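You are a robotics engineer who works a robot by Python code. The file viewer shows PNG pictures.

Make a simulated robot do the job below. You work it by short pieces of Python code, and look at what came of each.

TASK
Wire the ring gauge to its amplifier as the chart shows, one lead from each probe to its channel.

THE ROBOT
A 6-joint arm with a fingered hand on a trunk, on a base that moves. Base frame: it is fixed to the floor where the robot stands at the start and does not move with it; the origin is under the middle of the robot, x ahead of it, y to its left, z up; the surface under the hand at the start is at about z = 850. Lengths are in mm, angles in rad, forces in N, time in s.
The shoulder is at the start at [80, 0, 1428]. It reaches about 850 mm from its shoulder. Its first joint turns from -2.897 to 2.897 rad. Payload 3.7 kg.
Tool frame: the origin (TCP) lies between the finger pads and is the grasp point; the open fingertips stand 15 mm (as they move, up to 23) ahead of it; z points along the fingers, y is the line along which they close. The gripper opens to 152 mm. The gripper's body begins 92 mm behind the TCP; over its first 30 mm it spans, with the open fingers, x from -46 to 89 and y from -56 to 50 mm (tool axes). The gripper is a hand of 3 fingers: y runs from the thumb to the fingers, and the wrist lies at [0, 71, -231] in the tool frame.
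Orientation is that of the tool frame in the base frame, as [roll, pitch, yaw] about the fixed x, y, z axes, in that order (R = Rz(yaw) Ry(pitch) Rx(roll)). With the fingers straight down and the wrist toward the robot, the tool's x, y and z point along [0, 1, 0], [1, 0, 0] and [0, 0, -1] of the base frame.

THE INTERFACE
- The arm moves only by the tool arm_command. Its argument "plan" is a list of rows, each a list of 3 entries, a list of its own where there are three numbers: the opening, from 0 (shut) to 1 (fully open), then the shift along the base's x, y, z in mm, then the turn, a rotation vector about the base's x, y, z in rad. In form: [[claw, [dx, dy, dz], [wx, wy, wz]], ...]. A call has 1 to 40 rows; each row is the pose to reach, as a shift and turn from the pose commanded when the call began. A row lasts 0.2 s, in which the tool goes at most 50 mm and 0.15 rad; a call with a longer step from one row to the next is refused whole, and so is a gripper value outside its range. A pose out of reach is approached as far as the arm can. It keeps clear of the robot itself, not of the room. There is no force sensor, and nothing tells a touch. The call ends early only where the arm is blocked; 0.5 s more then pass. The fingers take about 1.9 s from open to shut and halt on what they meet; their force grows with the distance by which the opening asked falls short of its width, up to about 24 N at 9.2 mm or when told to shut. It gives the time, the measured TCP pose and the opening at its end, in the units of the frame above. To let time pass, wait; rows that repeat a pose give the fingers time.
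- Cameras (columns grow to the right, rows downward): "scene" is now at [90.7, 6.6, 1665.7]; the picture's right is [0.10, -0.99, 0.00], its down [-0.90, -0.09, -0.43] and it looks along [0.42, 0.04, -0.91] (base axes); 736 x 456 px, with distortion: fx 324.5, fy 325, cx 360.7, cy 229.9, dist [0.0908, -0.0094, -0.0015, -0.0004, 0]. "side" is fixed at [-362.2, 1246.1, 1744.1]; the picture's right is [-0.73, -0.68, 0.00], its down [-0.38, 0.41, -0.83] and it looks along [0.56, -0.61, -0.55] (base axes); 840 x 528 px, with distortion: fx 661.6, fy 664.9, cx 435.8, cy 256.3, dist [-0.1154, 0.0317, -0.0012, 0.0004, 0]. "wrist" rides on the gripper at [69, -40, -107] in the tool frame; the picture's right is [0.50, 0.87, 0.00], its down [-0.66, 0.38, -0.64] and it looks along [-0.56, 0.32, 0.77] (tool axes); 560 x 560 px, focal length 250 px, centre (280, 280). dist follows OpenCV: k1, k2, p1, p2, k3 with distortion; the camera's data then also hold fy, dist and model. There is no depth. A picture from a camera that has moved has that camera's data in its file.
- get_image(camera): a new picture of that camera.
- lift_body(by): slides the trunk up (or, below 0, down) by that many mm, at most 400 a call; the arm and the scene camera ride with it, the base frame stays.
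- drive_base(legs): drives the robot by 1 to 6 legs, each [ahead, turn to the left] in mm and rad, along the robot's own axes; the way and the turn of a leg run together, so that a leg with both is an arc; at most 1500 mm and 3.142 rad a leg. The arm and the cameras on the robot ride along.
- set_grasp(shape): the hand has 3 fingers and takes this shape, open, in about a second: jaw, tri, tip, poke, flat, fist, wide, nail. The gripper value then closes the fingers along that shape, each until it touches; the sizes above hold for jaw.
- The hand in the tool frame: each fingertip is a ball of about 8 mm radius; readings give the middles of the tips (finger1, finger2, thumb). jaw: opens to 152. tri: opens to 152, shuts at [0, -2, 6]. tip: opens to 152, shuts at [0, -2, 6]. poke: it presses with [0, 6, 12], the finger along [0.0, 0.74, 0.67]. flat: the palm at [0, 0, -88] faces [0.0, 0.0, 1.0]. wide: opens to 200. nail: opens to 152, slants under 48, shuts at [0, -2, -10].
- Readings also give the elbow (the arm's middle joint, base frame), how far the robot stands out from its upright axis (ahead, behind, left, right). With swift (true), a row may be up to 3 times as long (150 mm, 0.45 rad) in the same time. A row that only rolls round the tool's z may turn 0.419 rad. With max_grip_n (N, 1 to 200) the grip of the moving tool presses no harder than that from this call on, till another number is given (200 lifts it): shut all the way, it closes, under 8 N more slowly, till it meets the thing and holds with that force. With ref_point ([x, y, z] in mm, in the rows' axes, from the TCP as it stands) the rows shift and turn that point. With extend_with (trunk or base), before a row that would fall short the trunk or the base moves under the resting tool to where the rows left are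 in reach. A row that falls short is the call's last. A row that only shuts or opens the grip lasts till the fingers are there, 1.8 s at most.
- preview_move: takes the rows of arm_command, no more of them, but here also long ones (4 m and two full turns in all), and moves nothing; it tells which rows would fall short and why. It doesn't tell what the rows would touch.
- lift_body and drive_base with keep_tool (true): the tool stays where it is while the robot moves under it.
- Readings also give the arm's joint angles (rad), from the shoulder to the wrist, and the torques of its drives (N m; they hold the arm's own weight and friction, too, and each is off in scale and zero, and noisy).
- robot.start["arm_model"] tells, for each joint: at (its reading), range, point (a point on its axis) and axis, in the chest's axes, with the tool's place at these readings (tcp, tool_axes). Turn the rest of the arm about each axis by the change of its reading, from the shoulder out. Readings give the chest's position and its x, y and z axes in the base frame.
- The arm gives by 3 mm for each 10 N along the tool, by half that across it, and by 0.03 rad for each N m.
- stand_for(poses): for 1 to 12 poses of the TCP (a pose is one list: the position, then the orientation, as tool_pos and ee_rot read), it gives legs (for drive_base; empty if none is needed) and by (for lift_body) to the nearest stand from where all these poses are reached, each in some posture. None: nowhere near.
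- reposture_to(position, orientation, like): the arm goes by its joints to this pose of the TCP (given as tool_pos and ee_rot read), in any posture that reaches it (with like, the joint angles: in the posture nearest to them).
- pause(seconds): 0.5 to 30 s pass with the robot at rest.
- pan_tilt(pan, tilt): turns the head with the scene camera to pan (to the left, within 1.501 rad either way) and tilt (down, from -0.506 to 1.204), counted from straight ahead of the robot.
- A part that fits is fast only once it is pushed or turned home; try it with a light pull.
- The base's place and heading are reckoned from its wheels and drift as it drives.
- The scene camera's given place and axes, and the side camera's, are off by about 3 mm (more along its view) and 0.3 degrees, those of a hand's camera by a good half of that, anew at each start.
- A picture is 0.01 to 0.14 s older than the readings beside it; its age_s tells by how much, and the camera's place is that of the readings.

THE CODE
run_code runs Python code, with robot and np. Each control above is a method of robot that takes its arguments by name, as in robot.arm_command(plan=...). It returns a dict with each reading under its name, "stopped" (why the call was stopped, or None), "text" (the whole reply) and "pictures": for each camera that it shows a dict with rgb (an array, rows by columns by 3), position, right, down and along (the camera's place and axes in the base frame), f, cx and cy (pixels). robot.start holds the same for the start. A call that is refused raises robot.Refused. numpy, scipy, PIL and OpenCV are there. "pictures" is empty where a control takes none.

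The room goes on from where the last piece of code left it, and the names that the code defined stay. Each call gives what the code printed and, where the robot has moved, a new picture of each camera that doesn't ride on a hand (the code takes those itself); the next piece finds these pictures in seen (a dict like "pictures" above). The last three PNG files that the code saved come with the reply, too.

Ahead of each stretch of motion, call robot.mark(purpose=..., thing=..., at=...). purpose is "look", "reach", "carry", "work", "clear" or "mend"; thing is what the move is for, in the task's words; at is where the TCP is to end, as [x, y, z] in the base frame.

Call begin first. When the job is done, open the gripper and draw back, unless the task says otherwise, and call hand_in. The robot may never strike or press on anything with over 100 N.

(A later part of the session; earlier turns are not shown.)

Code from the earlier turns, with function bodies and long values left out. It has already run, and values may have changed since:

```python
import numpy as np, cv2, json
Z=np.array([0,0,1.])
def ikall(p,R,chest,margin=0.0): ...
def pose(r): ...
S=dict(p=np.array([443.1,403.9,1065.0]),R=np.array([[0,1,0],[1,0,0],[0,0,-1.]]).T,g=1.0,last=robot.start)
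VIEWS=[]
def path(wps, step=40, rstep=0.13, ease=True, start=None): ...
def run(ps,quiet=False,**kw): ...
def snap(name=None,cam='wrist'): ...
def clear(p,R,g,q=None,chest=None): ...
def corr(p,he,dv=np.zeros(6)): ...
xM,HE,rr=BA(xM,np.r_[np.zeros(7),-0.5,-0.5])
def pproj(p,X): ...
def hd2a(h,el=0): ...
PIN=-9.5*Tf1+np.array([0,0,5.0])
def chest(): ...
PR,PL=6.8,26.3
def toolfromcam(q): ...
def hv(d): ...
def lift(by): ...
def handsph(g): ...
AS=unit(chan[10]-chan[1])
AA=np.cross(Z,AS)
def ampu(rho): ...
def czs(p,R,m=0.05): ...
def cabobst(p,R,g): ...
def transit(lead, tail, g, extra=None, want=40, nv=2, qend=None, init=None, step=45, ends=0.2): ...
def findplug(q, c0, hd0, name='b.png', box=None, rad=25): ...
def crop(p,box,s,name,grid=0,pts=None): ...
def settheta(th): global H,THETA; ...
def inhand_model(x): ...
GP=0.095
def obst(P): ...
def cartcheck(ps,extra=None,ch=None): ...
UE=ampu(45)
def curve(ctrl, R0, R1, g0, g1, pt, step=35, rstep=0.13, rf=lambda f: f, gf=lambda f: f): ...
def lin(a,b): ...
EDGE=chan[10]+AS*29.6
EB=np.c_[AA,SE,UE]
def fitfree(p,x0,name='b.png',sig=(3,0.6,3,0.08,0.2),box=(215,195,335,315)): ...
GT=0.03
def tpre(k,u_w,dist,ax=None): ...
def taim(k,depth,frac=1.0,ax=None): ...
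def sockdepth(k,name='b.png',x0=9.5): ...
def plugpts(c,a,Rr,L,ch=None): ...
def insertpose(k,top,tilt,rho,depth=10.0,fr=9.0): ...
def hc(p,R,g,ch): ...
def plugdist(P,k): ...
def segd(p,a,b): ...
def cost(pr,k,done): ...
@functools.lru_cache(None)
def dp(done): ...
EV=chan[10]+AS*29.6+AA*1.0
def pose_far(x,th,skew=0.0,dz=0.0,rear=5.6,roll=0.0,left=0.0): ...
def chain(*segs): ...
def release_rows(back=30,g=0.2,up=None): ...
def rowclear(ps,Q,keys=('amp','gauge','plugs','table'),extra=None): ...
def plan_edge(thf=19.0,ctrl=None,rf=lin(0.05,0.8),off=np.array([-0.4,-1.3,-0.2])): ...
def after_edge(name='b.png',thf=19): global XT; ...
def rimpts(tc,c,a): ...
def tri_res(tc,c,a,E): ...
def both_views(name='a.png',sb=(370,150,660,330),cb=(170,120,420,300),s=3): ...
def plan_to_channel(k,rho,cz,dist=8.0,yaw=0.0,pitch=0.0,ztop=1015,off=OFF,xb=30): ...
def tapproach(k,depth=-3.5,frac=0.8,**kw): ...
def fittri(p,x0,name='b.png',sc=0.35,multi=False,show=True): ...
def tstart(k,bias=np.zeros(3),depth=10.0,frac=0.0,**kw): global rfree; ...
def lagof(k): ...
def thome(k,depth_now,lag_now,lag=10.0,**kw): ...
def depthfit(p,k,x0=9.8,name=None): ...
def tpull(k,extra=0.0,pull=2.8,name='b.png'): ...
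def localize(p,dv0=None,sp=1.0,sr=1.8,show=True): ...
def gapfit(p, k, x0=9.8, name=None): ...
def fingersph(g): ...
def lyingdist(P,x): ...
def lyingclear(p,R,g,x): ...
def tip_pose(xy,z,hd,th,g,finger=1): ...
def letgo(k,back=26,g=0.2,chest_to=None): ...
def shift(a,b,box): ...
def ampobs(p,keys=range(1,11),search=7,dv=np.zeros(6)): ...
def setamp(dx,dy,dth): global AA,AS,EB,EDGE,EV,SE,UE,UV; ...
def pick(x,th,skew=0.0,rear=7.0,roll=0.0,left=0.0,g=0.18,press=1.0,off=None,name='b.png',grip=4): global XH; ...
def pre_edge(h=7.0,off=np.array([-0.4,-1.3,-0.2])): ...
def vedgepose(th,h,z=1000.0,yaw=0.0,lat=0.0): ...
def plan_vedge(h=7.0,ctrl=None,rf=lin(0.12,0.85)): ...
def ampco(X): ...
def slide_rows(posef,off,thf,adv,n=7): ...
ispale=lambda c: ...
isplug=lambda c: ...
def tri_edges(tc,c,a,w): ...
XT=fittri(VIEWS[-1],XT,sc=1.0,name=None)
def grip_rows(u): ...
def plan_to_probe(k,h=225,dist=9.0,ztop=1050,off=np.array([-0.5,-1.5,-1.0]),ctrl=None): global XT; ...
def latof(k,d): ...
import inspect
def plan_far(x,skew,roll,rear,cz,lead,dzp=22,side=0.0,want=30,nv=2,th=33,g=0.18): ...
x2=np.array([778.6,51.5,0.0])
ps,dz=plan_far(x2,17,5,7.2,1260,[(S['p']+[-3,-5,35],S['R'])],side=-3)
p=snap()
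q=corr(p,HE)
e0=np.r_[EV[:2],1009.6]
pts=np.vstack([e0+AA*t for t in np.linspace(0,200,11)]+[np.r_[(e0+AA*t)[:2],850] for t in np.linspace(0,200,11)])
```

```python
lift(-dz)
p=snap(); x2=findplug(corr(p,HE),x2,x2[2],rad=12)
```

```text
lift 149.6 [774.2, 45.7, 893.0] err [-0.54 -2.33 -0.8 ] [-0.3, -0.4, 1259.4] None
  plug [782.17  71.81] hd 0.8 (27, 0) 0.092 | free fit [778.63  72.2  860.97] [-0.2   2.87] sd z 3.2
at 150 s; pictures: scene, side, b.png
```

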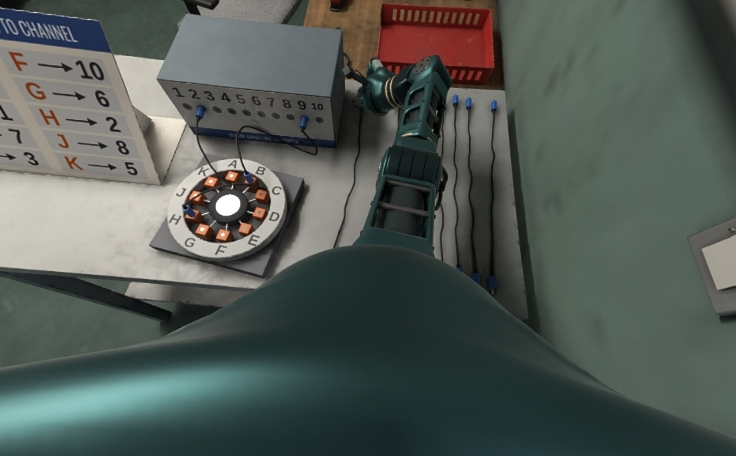

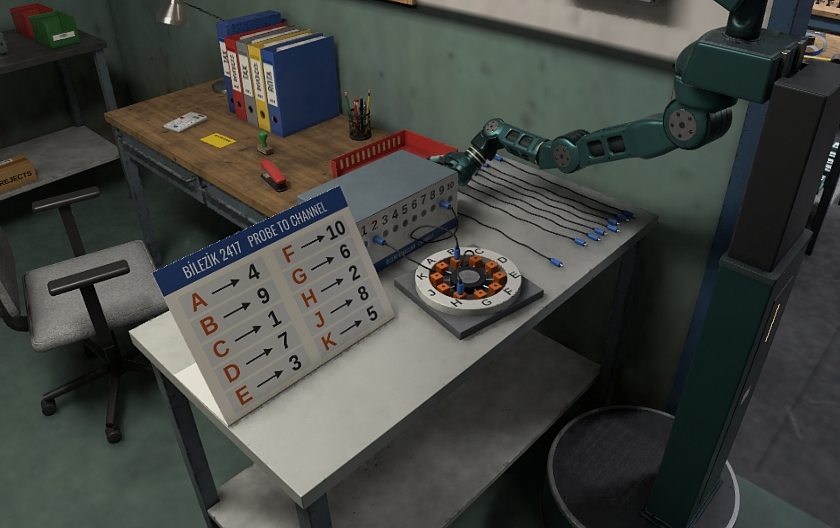

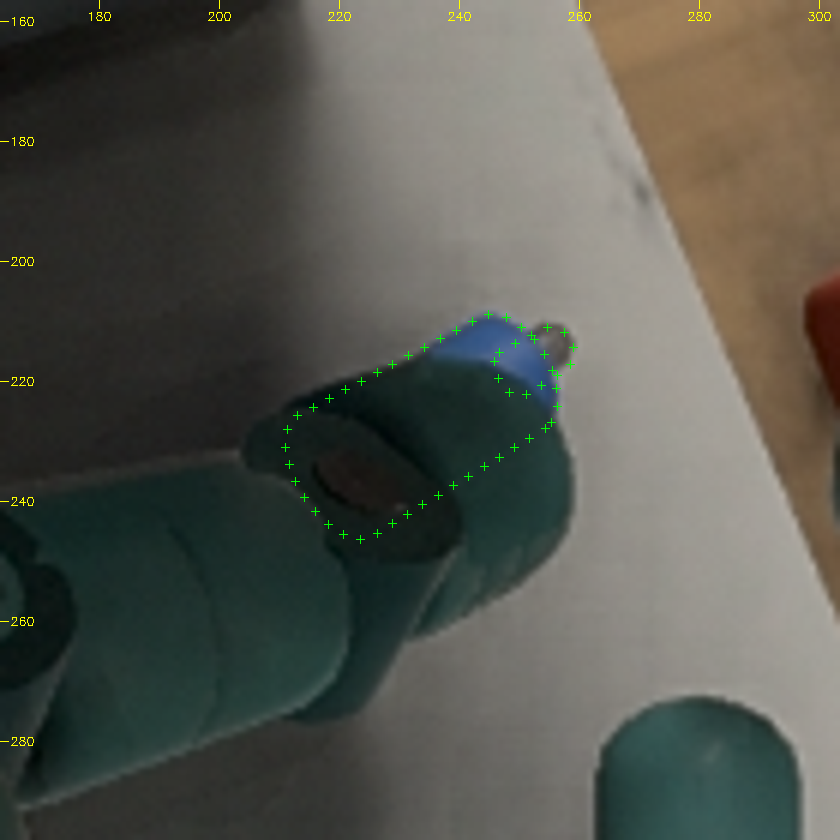

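```python
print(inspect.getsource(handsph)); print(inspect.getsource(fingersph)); print(PIN)
x2=np.array([781.0,72.0,0.0])
for th in (33,40):
 settheta(th)
 for skew in (17,20,24,28,32):
  for roll in (0,4,8):
    pg,Rg=pose_far(x2,th,skew,0,7.2,roll)
    zz=czs(pg,Rg,0.03)
    c,q=hc(pg,Rg,0.18,min(zz[1],1320))
    Hs=handsph(0.18); P=Hs[:,:3]@Rg.T+pg; d=obst(P)['amp']-Hs[:,3]; i=np.argsort(d)[:3]
    print(th,skew,roll,zz,{k:round(float(v),1) for k,v in c.items() if v<30},[(Hs[j].round().tolist(),round(d[j],1)) for j in i[:2]])
settheta(33)
sd,sc=both_views(sb=(400,110,540,210),cb=(310,30,450,130),s=5)
```

```text
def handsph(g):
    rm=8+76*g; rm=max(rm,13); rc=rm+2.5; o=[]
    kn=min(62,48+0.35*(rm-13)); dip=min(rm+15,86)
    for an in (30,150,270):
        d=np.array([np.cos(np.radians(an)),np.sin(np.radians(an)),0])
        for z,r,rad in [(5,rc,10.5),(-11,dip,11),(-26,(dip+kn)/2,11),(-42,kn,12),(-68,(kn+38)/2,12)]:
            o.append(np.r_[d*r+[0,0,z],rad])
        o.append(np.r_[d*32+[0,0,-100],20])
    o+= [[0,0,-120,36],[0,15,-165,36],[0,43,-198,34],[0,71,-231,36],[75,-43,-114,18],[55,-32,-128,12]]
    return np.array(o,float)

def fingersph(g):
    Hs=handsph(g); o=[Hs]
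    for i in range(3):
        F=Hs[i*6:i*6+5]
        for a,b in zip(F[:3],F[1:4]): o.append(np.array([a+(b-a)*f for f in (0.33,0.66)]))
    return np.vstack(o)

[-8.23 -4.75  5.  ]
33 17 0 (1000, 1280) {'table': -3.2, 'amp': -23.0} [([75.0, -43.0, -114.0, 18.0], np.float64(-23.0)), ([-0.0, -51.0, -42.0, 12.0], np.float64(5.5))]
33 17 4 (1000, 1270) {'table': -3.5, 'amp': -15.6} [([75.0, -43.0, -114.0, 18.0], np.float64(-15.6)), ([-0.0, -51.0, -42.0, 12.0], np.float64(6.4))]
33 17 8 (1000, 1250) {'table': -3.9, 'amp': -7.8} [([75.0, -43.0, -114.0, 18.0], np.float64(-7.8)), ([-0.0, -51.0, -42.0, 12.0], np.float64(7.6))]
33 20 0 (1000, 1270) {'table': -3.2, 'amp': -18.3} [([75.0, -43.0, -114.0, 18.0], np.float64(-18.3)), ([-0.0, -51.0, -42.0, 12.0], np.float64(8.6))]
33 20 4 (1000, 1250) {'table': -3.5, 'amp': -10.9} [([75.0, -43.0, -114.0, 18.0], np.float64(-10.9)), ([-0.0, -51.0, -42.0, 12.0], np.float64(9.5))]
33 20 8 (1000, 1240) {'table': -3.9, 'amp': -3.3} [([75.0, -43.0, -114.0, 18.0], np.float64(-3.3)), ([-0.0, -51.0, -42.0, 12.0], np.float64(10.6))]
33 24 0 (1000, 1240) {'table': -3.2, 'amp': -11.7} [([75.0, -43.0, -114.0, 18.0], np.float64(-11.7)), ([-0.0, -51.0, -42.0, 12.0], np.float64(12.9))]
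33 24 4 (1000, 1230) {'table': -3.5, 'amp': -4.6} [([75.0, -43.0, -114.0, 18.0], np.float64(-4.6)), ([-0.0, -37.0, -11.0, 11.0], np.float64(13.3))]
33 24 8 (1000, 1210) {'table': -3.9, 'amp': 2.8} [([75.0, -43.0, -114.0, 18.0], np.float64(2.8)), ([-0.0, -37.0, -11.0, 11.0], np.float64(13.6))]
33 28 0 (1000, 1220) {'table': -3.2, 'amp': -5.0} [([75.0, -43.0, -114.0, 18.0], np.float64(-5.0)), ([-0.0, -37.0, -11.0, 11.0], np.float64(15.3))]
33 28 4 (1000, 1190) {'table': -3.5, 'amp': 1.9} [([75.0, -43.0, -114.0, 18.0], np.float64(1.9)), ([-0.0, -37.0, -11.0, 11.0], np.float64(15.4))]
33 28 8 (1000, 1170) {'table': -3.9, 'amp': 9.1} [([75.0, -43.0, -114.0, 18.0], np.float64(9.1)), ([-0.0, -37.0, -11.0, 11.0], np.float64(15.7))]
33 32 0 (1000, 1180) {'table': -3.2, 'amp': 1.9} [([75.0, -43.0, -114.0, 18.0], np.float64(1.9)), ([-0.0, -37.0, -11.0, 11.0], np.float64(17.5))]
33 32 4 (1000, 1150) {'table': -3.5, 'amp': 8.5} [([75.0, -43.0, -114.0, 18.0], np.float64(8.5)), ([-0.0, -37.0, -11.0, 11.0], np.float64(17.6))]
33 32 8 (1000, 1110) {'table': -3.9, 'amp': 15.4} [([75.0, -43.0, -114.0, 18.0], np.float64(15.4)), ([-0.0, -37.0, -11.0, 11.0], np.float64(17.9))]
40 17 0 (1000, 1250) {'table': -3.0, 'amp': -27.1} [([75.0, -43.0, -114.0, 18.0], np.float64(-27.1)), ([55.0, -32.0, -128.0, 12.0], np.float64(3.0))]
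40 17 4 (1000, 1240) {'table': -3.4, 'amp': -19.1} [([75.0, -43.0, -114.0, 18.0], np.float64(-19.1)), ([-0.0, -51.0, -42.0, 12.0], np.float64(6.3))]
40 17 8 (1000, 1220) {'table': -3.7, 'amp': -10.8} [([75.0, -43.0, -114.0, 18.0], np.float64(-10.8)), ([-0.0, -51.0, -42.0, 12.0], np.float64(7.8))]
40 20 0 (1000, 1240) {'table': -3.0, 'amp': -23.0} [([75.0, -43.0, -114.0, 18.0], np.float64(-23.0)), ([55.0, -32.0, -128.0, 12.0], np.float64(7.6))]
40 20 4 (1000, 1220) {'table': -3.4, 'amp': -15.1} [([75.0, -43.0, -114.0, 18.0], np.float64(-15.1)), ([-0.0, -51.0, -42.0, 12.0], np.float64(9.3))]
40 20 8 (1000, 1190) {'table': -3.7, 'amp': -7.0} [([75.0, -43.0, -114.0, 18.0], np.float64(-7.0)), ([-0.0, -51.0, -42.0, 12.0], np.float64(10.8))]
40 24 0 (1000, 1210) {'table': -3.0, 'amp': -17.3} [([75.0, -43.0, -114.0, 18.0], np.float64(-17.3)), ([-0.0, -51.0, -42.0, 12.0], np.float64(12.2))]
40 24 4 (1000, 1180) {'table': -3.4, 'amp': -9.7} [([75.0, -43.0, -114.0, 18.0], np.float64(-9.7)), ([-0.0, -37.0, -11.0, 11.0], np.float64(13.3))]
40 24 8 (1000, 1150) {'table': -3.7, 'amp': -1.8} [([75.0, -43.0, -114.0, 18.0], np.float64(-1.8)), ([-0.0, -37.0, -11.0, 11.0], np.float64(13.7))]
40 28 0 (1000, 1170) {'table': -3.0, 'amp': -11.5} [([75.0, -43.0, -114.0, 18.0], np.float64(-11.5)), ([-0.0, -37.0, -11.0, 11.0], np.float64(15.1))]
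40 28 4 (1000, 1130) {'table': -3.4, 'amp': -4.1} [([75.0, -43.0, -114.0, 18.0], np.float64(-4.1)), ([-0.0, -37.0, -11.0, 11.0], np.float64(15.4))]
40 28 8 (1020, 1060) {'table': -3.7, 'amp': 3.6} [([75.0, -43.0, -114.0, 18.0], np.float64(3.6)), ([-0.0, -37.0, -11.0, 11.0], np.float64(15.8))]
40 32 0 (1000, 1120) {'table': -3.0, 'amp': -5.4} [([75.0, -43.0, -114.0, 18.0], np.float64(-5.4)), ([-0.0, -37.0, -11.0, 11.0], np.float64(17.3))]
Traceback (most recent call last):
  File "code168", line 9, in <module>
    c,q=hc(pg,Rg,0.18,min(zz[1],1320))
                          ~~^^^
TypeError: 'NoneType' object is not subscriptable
at 150 s; pictures: none, as the robot has not moved
```

```python
settheta(33)
r=S['last']; pp_,RR_=pose(r); print({k:(RR_.T@(np.array(v)-pp_)).round(1) for k,v in r['fingertips'].items()} if isinstance(r['fingertips'],dict) else r['fingertips'])
def thumb(g): return np.array([0,-(8+76*g),6.0])
def f2tip(g): return (8+76*g)*hv(150)+[0,0,6.0]
def thumbpose(T,g,skew,roll,th=33):
    R=pose_far(np.array([0,0,0.]),th,skew,0,7,roll)[1]; return np.array(T)-R@thumb(g),R,g
off=np.array([-0.5,-2.0,-0.8])
xs=781-12.5+8
wp=[((xs,90,880),0.45,17,2.5),((xs,90.5,870),0.58,17,0),((xs,90.5,860.5),0.58,17,0),((xs,85,860),0.50,17,0.3),((xs,79,860),0.40,17,1.0),((xs,73,860.3),0.29,17,2),((xs,69,860.8),0.2,17,3)]
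ps=[]
for T,g,sk,ro in wp:
    p_,R_,g=thumbpose(T,g,sk,ro); c,q=hc(p_,R_,g,1260)
    print(p_.round(1),g,{k:round(float(v),1) for k,v in c.items() if v<30},'f2',(p_+R_@f2tip(g)).round(1),'nb %.1f'%lyingclear(p_,R_,g,np.array([791.5,-33,0])), 'own %.1f'%lyingclear(p_,R_,g,x2),np.round(q,2))
    ps.append((p_-off,R_,g))
print(S['p'])
for k in range(-1,-400,-1):
    pass
sd,sc=both_views(sb=(400,110,540,210),cb=(310,30,450,130),s=5)
```

```text
[[20.0, 10.7, 6.4], [-19.0, 10.5, 6.6], [0.3, -21.9, 6.0]]
[793.6  56.1 899.3] 0.45 {'table': 15.4, 'amp': -2.6} f2 [797.8  20.2 876.8] nb 23.9 own 12.6 [ 0.1   1.1   0.28  0.87 -1.24  0.11]
Traceback (most recent call last):
  File "code169", line 12, in <module>
    p_,R_,g=thumbpose(T,g,sk,ro); c,q=hc(p_,R_,g,1260)
                                  ^^^
TypeError: cannot unpack non-iterable NoneType object
at 150 s; pictures: none, as the robot has not moved
```

```python
xs=774.5
def real_table(p,R,g):
    Hs=handsph(g); P=Hs[:,:3]@R.T+p; d=P[:,2]-Hs[:,3]-850.3; return d[[0,1,2,3,6,7,8,9,12,13,14,15]].round(1)
for th in (28,30,33):
  for sk in (6,10,14,17):
    for g in (0.5,0.6,0.7,0.8):
        p_,R_,g=thumbpose((xs,90,860.5),g,sk,0,th); zz=czs(p_,R_,0.01)
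        if zz is None: continue
        c=clear(p_,R_,g)
        if c['amp']>0: print(th,sk,g,zz,p_.round(),'amp %.1f'%c['amp'],'nb %.1f'%lyingclear(p_,R_,g,np.array([791.5,-33,0])),real_table(p_,R_,g)[8:]); break
settheta(33)
sd,sc=both_views(sb=(400,110,540,210),cb=(310,30,450,130),s=5)
```

```text
28 6 0.8 (1000, 1320) [792.  32. 894.] amp 1.9 nb -13.7 [-0.9  0.6 12.4 23.7]
28 10 0.7 (1000, 1300) [793.  39. 890.] amp 0.7 nb -9.6 [-0.9  0.6 10.7 20.4]
28 14 0.7 (1000, 1270) [796.  41. 890.] amp 5.8 nb -12.1 [-0.9  0.6 10.7 20.4]
28 17 0.6 (1000, 1260) [795.  48. 887.] amp 4.0 nb -0.7 [-0.9  0.6  9.1 17. ]
30 6 0.8 (1000, 1310) [793.  32. 893.] amp 1.4 nb -13.7 [-0.9  1.2 13.4 25.1]
30 10 0.8 (1000, 1290) [797.  33. 893.] amp 6.1 nb -13.5 [-0.9  1.2 13.4 25.1]
30 14 0.7 (1000, 1270) [797.  41. 890.] amp 4.8 nb -11.5 [-0.9  1.2 11.8 21.9]
30 17 0.6 (1000, 1250) [796.  48. 887.] amp 2.7 nb -0.5 [-0.9  1.2 10.1 18.6]
33 6 0.8 (1000, 1300) [794.  32. 893.] amp 0.7 nb -13.6 [-0.8  2.2 14.9 27.2]
33 10 0.8 (1000, 1280) [798.  34. 893.] amp 4.9 nb -13.1 [-0.8  2.2 14.9 27.2]
33 14 0.7 (1000, 1250) [799.  41. 889.] amp 3.2 nb -10.6 [-0.8  2.2 13.3 24. ]
33 17 0.6 (1000, 1240) [797.  48. 886.] amp 0.9 nb -0.1 [-0.8  2.2 11.7 20.8]
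at 150 s; pictures: a.png
```

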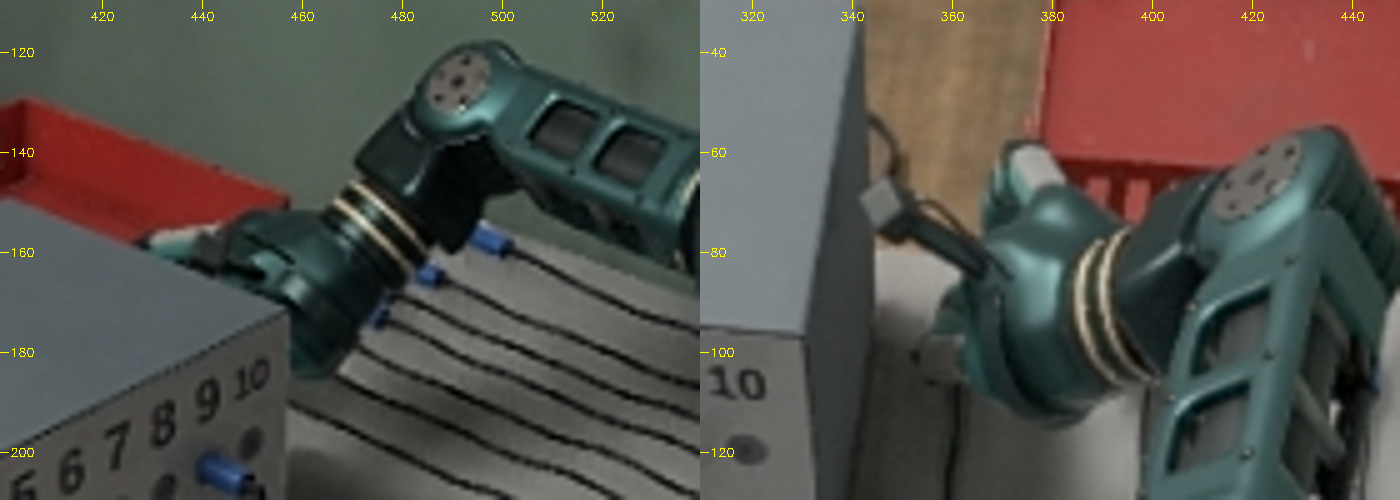

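```python
settheta(33)
xt=np.array([781.0,65.0,0.0]); off=np.array([-0.5,-1.5,-0.8])
pp,Rp=pose_far(xt,33,25,17,7.2,3.5); print(czs(*pose_far(xt,33,25,0,7.2,3.5),0.03))
dz=1259.4-1215
ps=path([(pp-off+Z*dz,Rp,0.28)],step=25,rstep=0.1,ease=False)
Q=cartcheck(ps); rowclear(ps,Q,('amp','table')); print(hc(pp,Rp,0.28,1215), np.round([p for p,_,_ in ps]))
```

```text
(1000, 1220)
rows 2 min clearance {'table': (37, 0), 'amp': (7, 0), 'basket': (68, 1), 'plugs': (70, 1)}
  path (775, 57, 913)
  q range [ 0.12  0.97  0.56  0.86 -1.51  0.18] [ 0.13  1.03  0.61  0.86 -1.45  0.21]
   amp [6, 14]
   table [36, 55]
({'table': np.float64(9.915695435506336), 'amp': np.float64(3.1199898843306926), 'gauge': np.float64(215.9138415427386), 'chart': np.float64(376.42268716368216), 'wall': np.float64(222.88787523080373), 'basket': np.float64(68.43581481609557), 'plugs': np.float64(68.9367039925245)}, array([ 0.13,  1.03,  0.56,  0.86, -1.51,  0.17])) [[776.  57. 914.]
 [777.  66. 934.]]
at 150 s; pictures: none, as the robot has not moved
```

```python
run(ps); lift(-dz)
p=snap(); x2=findplug(corr(p,HE),x2,x2[2],rad=8)
```

```text
t 150.6 tcp [775.5  65.  930.6] err [-1.21 -1.32 -3.02] rot mrad [ 4.21  0.87 -0.75] gap 43.0 q [ 0.13  1.02  0.58  0.86 -1.51  0.18] chest 1259.4 stopped None
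lift 151.7 [773.6, 64.5, 886.7] err [-3.11 -1.82 -2.52] [-0.4, 0.7, 1216.0] None
  plug [784.37  70.55] hd 4.2 (79, 17) 0.116 | free fit [784.68  70.57 857.02] [ 3.49 -3.44] sd z 0.8
at 152 s; pictures: scene, side, b.png
```

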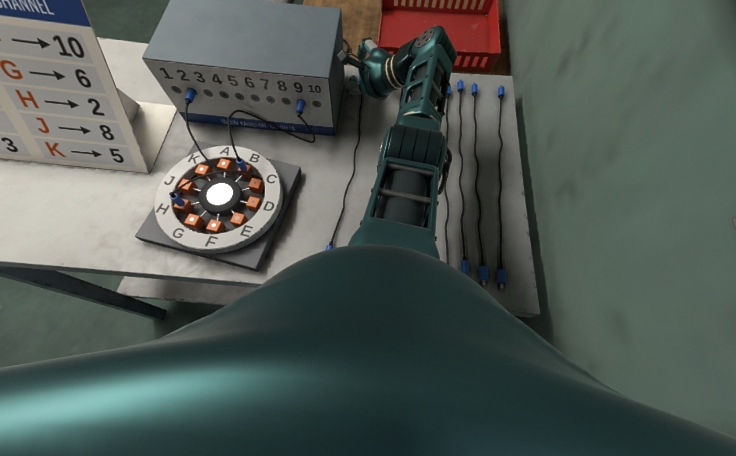

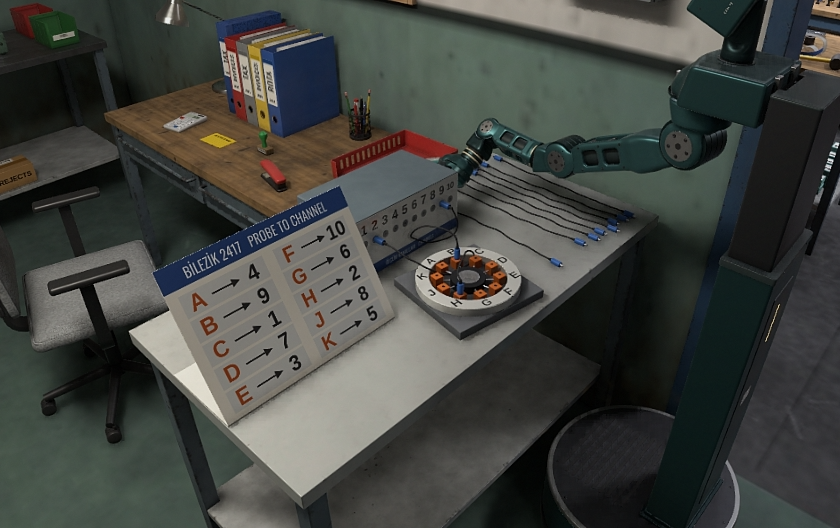

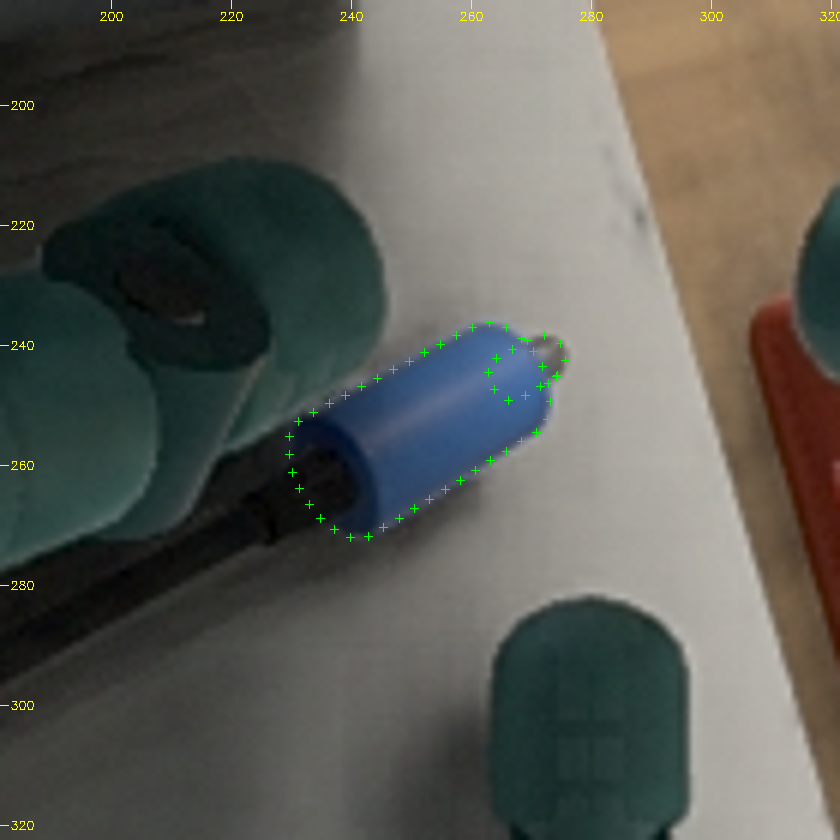

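```python
tp,tR=toolfromcam(corr(VIEWS[-1],HE)); off=(0.5*(tp+np.array(S['last']['tool_pos']))-S['p'])*[0.8,0.8,0.5]; print(tp-S['p'],off)
xt=x2+[0,-3.3,0]; sk=25-np.degrees(x2[2]); a=hd2a(x2[2])
pg,Rg=pose_far(xt,33,sk,0,8.3,3.5)
ps=[]
for g,dz_,fw in ((0.25,8,2.5),(0.25,2.4,2.5),(0.19,0.5,1.0),(0.14,-0.8,0),(GP,-1,0),(GP,-1,0),(GP,-1,0)):
    p_=pg+Z*dz_+a*fw; T=p_+Rg@thumb(max(g,0.125)); F=p_+Rg@f2tip(max(g,0.125)); rr=np.r_[x2[:2],857]-a*PL/2; sL=np.cross(Z,a)
    print(g,'thumb along %.1f lat %.1f z %.1f | f2 along %.1f lat %.1f z %.1f'%((T-rr)@a,(T-rr)@sL,T[2],(F-rr)@a,(F-rr)@sL,F[2]),'amp %.1f'%clear(p_,Rg,g)['amp'],bool(ikall(p_-off,Rg,chest(),0.01)))
    ps.append((p_-off,Rg,g))
```

```text
[-1.07 -2.12 -1.45] [-1.67 -1.58 -0.99]
0.25 thumb along 0.9 lat 18.3 z 866.3 | f2 along 17.5 lat -25.4 z 863.4 amp 1.0 False
0.25 thumb along 0.9 lat 18.3 z 860.7 | f2 along 17.5 lat -25.4 z 857.8 amp 1.0 False
0.19 thumb along 2.0 lat 14.9 z 860.4 | f2 along 15.8 lat -21.3 z 858.1 amp 1.2 False
0.14 thumb along 3.2 lat 12.1 z 860.5 | f2 along 14.7 lat -18.0 z 858.6 amp 1.2 False
0.095 thumb along 3.8 lat 11.3 z 860.8 | f2 along 14.6 lat -17.0 z 858.9 amp 1.2 False
0.095 thumb along 3.8 lat 11.3 z 860.8 | f2 along 14.6 lat -17.0 z 858.9 amp 1.2 False
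0.095 thumb along 3.8 lat 11.3 z 860.8 | f2 along 14.6 lat -17.0 z 858.9 amp 1.2 False
at 152 s; pictures: none, as the robot has not moved
```

```python
for th in (31,32,33):
  for hd in (23,24,25):
    for ro in (3.5,4.5):
        settheta(th); pg,Rg=pose_far(xt,th,hd-np.degrees(x2[2]),0,8.3,ro); p_=pg+Z*2.4+a*2.5-off
        s=ikall(p_,Rg,chest(),0.0)
        print(th,hd,ro,czs(p_,Rg,0.01),'amp %.1f'%clear(pg,Rg,0.2)['amp'],[np.round(q,2) for q in s][:1],real_table(pg-Z,Rg,0.125)[4:8])
settheta(33)
```

```text
31 23 3.5 (1000, 1220) amp -0.7 [array([ 0.12,  1.04,  0.46,  0.88, -1.39,  0.11])] [-2.5 -0.8  2.8  5.9]
31 23 4.5 (1000, 1220) amp 1.1 [array([ 0.12,  1.06,  0.4 ,  0.9 , -1.38,  0.09])] [-2.6 -1.   2.4  5.4]
31 24 3.5 (1000, 1210) amp 1.0 [array([ 0.12,  1.08,  0.36,  0.89, -1.38,  0.05])] [-2.5 -0.8  2.8  5.9]
31 24 4.5 (1000, 1210) amp 2.8 [] [-2.6 -1.   2.4  5.4]
31 25 3.5 (1000, 1210) amp 2.7 [] [-2.5 -0.8  2.8  5.9]
31 25 4.5 (1000, 1200) amp 4.4 [] [-2.6 -1.   2.4  5.4]
32 23 3.5 (1000, 1220) amp -1.3 [array([ 0.11,  1.07,  0.41,  0.88, -1.39,  0.1 ])] [-2.5 -0.5  3.3  6.7]
32 23 4.5 (1000, 1210) amp 0.5 [array([ 0.12,  1.1 ,  0.33,  0.9 , -1.37,  0.07])] [-2.6 -0.7  3.   6.3]
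32 24 3.5 (1000, 1210) amp 0.3 [] [-2.5 -0.5  3.3  6.7]
32 24 4.5 (1000, 1200) amp 2.1 [] [-2.6 -0.7  3.   6.3]
32 25 3.5 (1000, 1200) amp 2.0 [] [-2.5 -0.5  3.3  6.7]
32 25 4.5 (1000, 1200) amp 3.7 [] [-2.6 -0.7  3.   6.3]
33 23 3.5 (1000, 1210) amp -2.0 [array([ 0.11,  1.11,  0.34,  0.87, -1.37,  0.09])] [-2.5 -0.2  3.9  7.6]
33 23 4.5 (1000, 1210) amp -0.2 [] [-2.6 -0.4  3.5  7.1]
33 24 3.5 (1000, 1210) amp -0.4 [] [-2.5 -0.2  3.9  7.6]
33 24 4.5 (1000, 1200) amp 1.4 [] [-2.6 -0.4  3.5  7.1]
33 25 3.5 (1000, 1200) amp 1.2 [] [-2.5 -0.2  3.9  7.6]
33 25 4.5 (1000, 1190) amp 3.0 [] [-2.6 -0.4  3.5  7.1]
at 152 s; pictures: none, as the robot has not moved
```

```python
settheta(32); sk=24-np.degrees(x2[2]); pg,Rg=pose_far(xt,32,sk,0,8.3,3.5)
d=15
run([(pg+Z*(3.2+d)+a*2.5-off,Rg,0.25)]); lift(-d)
r=S['last']; print(np.array(r['fingertips']))
p=snap(); xx=findplug(corr(p,HE),x2,x2[2],rad=4)
tp,tR=toolfromcam(corr(p,HE)); print('true-want',tp-(pg+Z*3.2+a*2.5))
```

```text
t 152.3 tcp [781.8  66.  888.2] err [-2.89 -2.38 -2.42] rot mrad [-1.43 -1.33  1.78] gap 39.8 q [ 0.12  1.04  0.53  0.87 -1.46  0.15] chest 1216.0 stopped None
lift 153.1 [781.5, 66.4, 874.2] err [-3.19 -1.98 -1.42] [-0.5, -0.8, 1203.6] None
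[[ 24.2  13.8   5.9]
 [-23.4  13.1   6.3]
 [  0.1 -27.    5.6]]
  plug [783.85  71.09] hd 4.0 (89, 15) 0.124 | free fit [783.77  71.2  857.47] [ 3.08 -3.85] sd z 0.5
true-want [-0.24 -0.97  0.07]
at 153 s; pictures: scene, side, b.png
```

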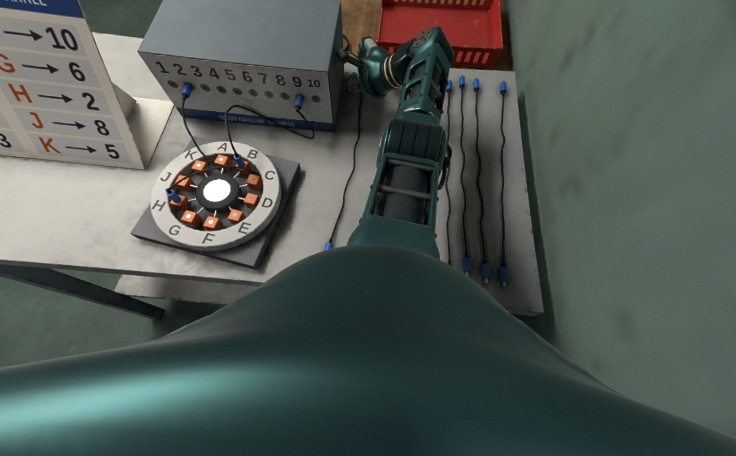

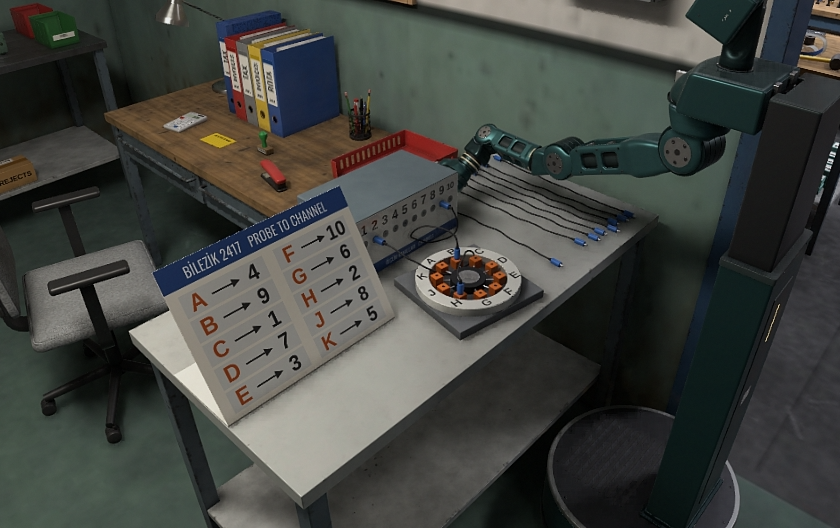

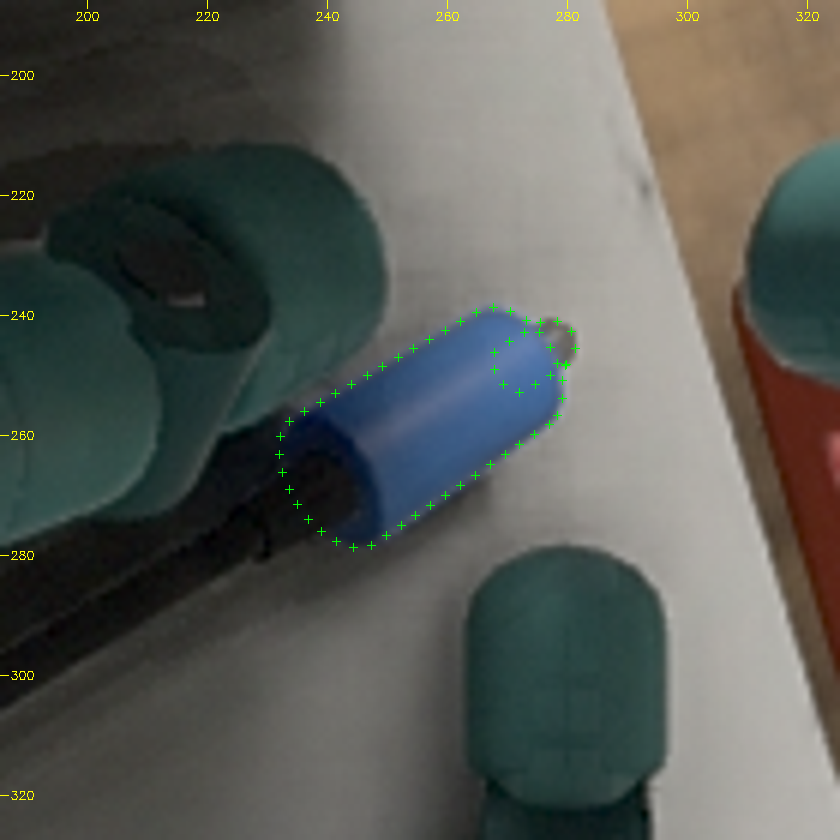

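```python
ps=[(pg+Z*dz_+a*fw-off+[0,0.5,0],Rg,g) for g,dz_,fw in ((0.19,0.6,1.0),(0.14,-0.8,-0.3),(GP,-1.2,-0.8),(GP,-1.2,-0.8),(GP,-1.2,-0.8))]
r=run(ps,max_grip_n=4); print(r['fingertips'])
p=snap(); XH=fitfree(p,np.array([PL/2-8.3+1,0,-2.5,-np.radians(sk)*0.4,0]),sig=(3,0.4,1,0.1,0.04))
```

```text
t 154.6 tcp [778.1  65.6 870.1] err [-3.3  -3.04 -1.12] rot mrad [-2.59 -1.58  1.02] gap 21.0 q [ 0.12  1.01  0.56  0.86 -1.47  0.16] chest 1203.6 stopped None
[[11.9, 6.6, 4.6], [-12.6, 7.7, 4.3], [-0.1, -15.7, 5.3]]
  plug [ 7.24 -1.41 -4.11] [-15.87  -4.6 ] (50, 8) 0.138 | at tip plane: t -13.4 s 1.2 from rear 3.4 tilt to z 31.2
at 155 s; pictures: scene, side, b.png
```

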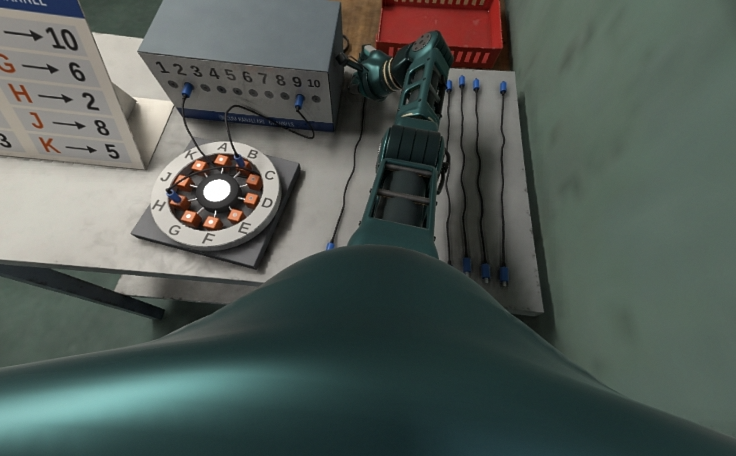

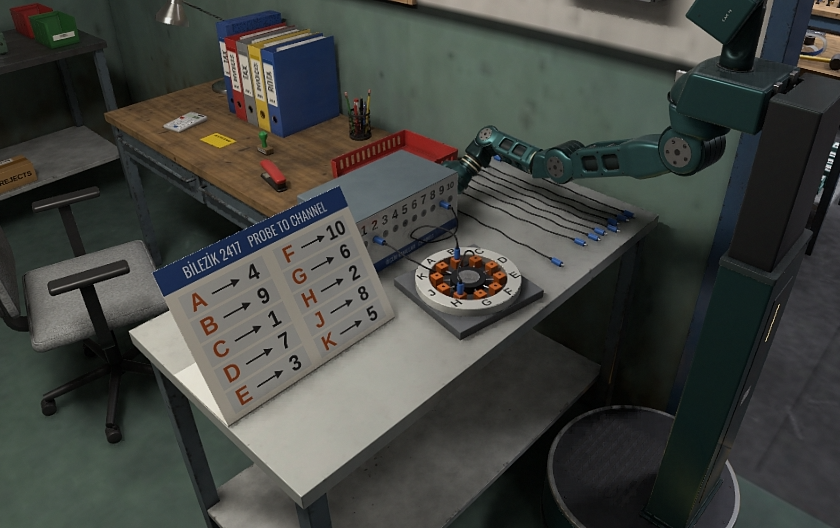

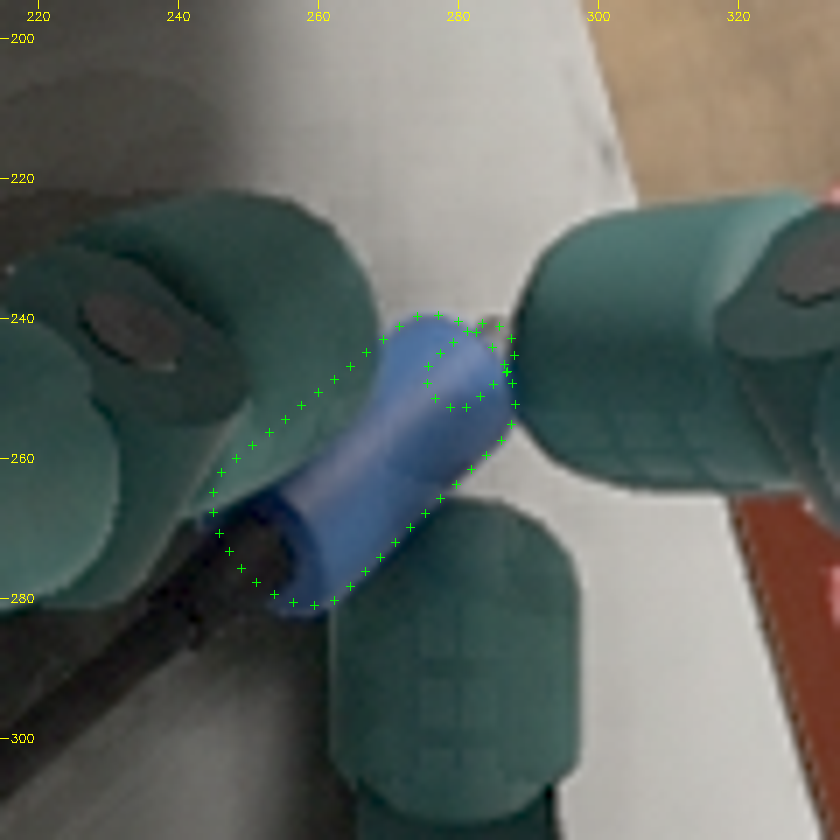

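```python
pe,Re=pre_edge(); print('edge',czs(pe,Re))
XT0=np.array([-0.9,-1.5,6.5,0.17,0.1]); XTs=XT.copy(); print(XT)
XT=XT0
for rho in (-50,-35,-20,0):
    pk,Rk=tpre(3,ampu(rho),-10); zz=czs(pk,Rk); c,q=hc(pk,Rk,GT,min(zz[1],1400)); print(rho,zz,{k:round(float(v),1) for k,v in c.items() if v<40},np.round(q,2))
XT=XTs
```

```text
edge (1000, 1470)
[-0.91 -2.61  6.9   0.19  0.12]
-50 (1010, 1410) {'amp': 5.0, 'gauge': 11.4, 'chart': 14.2, 'plugs': 5.3} [-0.96  0.67  0.6  -0.77 -0.93  1.56]
-35 (1000, 1440) {'amp': 5.0, 'gauge': 18.6, 'chart': 24.5, 'plugs': 9.8} [-0.92  0.54  0.86 -0.63 -0.82  1.56]
-20 (1000, 1460) {'amp': 5.0, 'gauge': 25.5, 'chart': 38.7, 'plugs': 6.6} [-0.89  0.46  0.99 -0.51 -0.66  1.61]
0 (1000, 1470) {'amp': 5.0, 'gauge': 28.0, 'plugs': -1.8} [-0.84  0.38  1.06 -0.38 -0.38  1.71]
at 155 s; pictures: none, as the robot has not moved
```

```python
robot.mark(purpose='carry',thing='far plug of lead E-3 to the amplifier edge, to seat it in the fingers',at=pe.tolist())
lift(1428-chest()[2])
p=snap(); XH=fitfree(p,XH,sig=(2,0.5,1.5,0.1,0.2)); print(S['last']['fingertips'])
def plan_pre_edge(ctrl=None,rf=lin(0.05,0.85),h=7.0):
    pe,Re=pre_edge(h); pin0=S['p']+S['R']@PIN; pin1=pe+Re@PIN
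    ctrl=[pin0+[-40,0,0],pin1+[10,-35,35]] if ctrl is None else ctrl(pin0,pin1)
    ps=curve([pin0]+ctrl+[pin1],S['R'],Re,GP,GP,PIN,step=40,rf=rf)
    Q=cartcheck(ps); rowclear(ps,Q,('amp',)); return ps
ps=plan_pre_edge()
```

```text
lift 158.3 [779.0, 65.9, 1090.6] err [-2.4  -2.74 -5.02] [0.8, 0.3, 1425.4] None
  plug [ 8.12 -0.47 -4.13] [-5.7  24.07] (51, 17) 0.184 | at tip plane: t -22.2 s 1.0 from rear -3.2 tilt to z 56.3
[[11.0, 7.2, 4.0], [-13.9, 7.2, 5.3], [0.1, -15.4, 5.6]]
rows 8 min clearance {'amp': (16, 7)}
  path (767, 68, 1094) (718, 67, 1086) (663, 71, 1068) (621, 85, 1043)
  q range [ 0.13  0.48  0.69  0.89 -1.75  0.25] [ 0.25  0.96  1.19  1.41 -1.53  0.81]
   amp [73, 72, 68, 63, 55, 45, 29, 15]
at 158 s; pictures: scene, side, b.png
```

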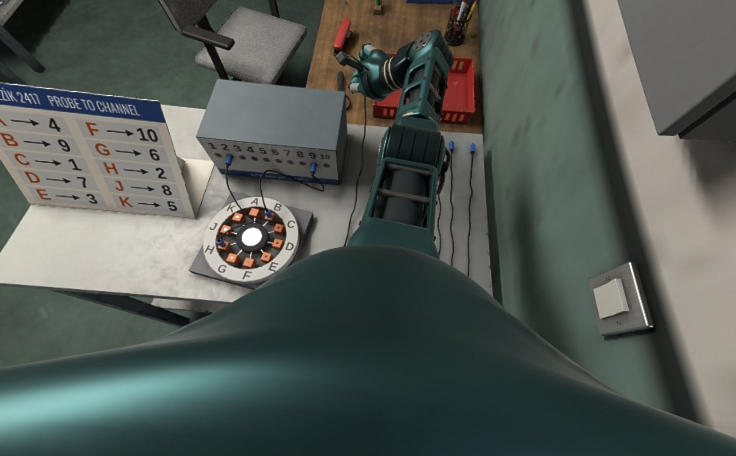

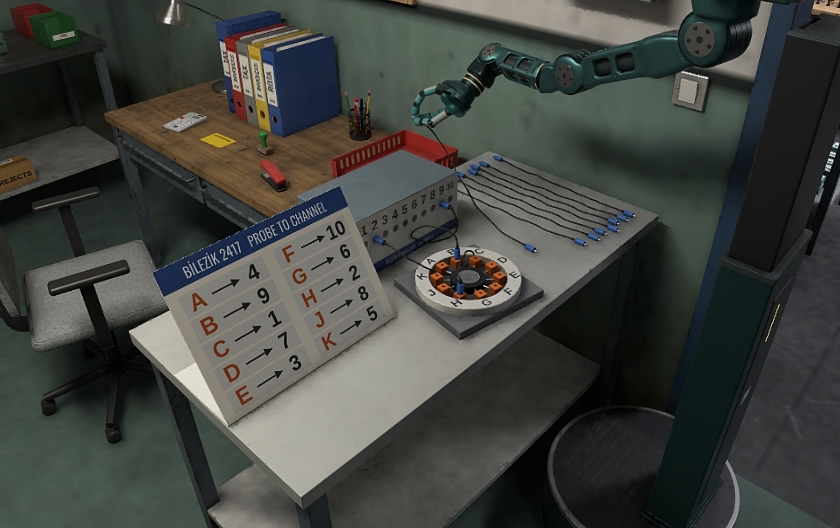

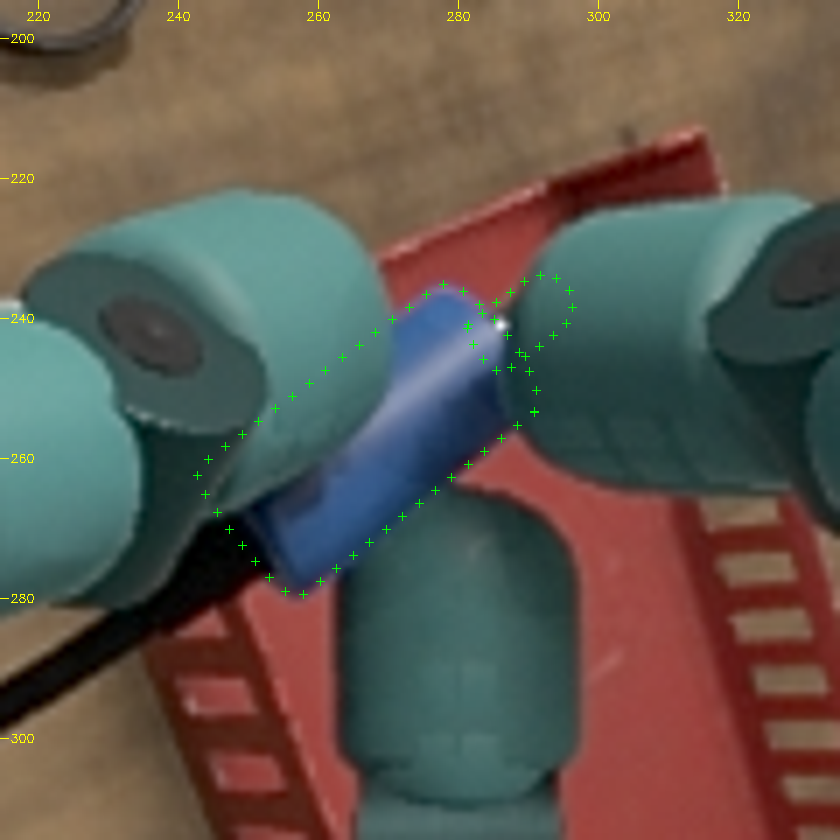

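```python
run(ps)
p=snap(); XH=fitfree(p,XH,sig=(2,0.5,1.5,0.1,0.2)); print(S['last']['fingertips'])
q=corr(p,HE); tp,tR=toolfromcam(q); c,a=inhand_model(XH)[:2]; cw=tp+tR@c; aw=tR@a
print('plug centre rel edge: along %.1f up %.1f lat %.1f'%((cw-EDGE)@AA,(cw-EDGE)@UE,(cw-EDGE)@np.cross(UE,AA)),'axis up %.1f lat %.1f'%(np.degrees(np.arcsin(aw@UE)),np.degrees(np.arcsin(aw@np.cross(UE,AA)))),'tcp-cmd',tp-S['p'])
crop(q,(180,160,380,360),5,'a.png',20,pproj(q,[EDGE+AA*t for t in np.arange(0,80,4)]+[EDGE-AS*t for t in np.arange(0,60,4)]+[EDGE-Z*t for t in np.arange(0,60,4)]));
```

```text
t 160.4 tcp [ 611.9   93.1 1029.1] err [-2.59 -2.69 -2.98] rot mrad [-2.74 -4.11 -0.65] gap 15.7 q [ 0.24  0.47  1.2   1.41 -1.72  0.79] chest 1425.4 stopped None
  plug [ 7.8  -0.17 -4.33] [-2.82 19.96] (47, 26) 0.188 | at tip plane: t -20.4 s 0.5 from rear -1.3 tilt to z 52.0
[[12.4, 6.9, 5.2], [-13.9, 7.2, 5.3], [0.1, -15.4, 5.6]]
plug centre rel edge: along 11.2 up 14.6 lat -4.1 axis up -4.0 lat 3.0 tcp-cmd [-4.07 -4.58 -3.26]
at 160 s; pictures: scene, side, b.png, a.png
```

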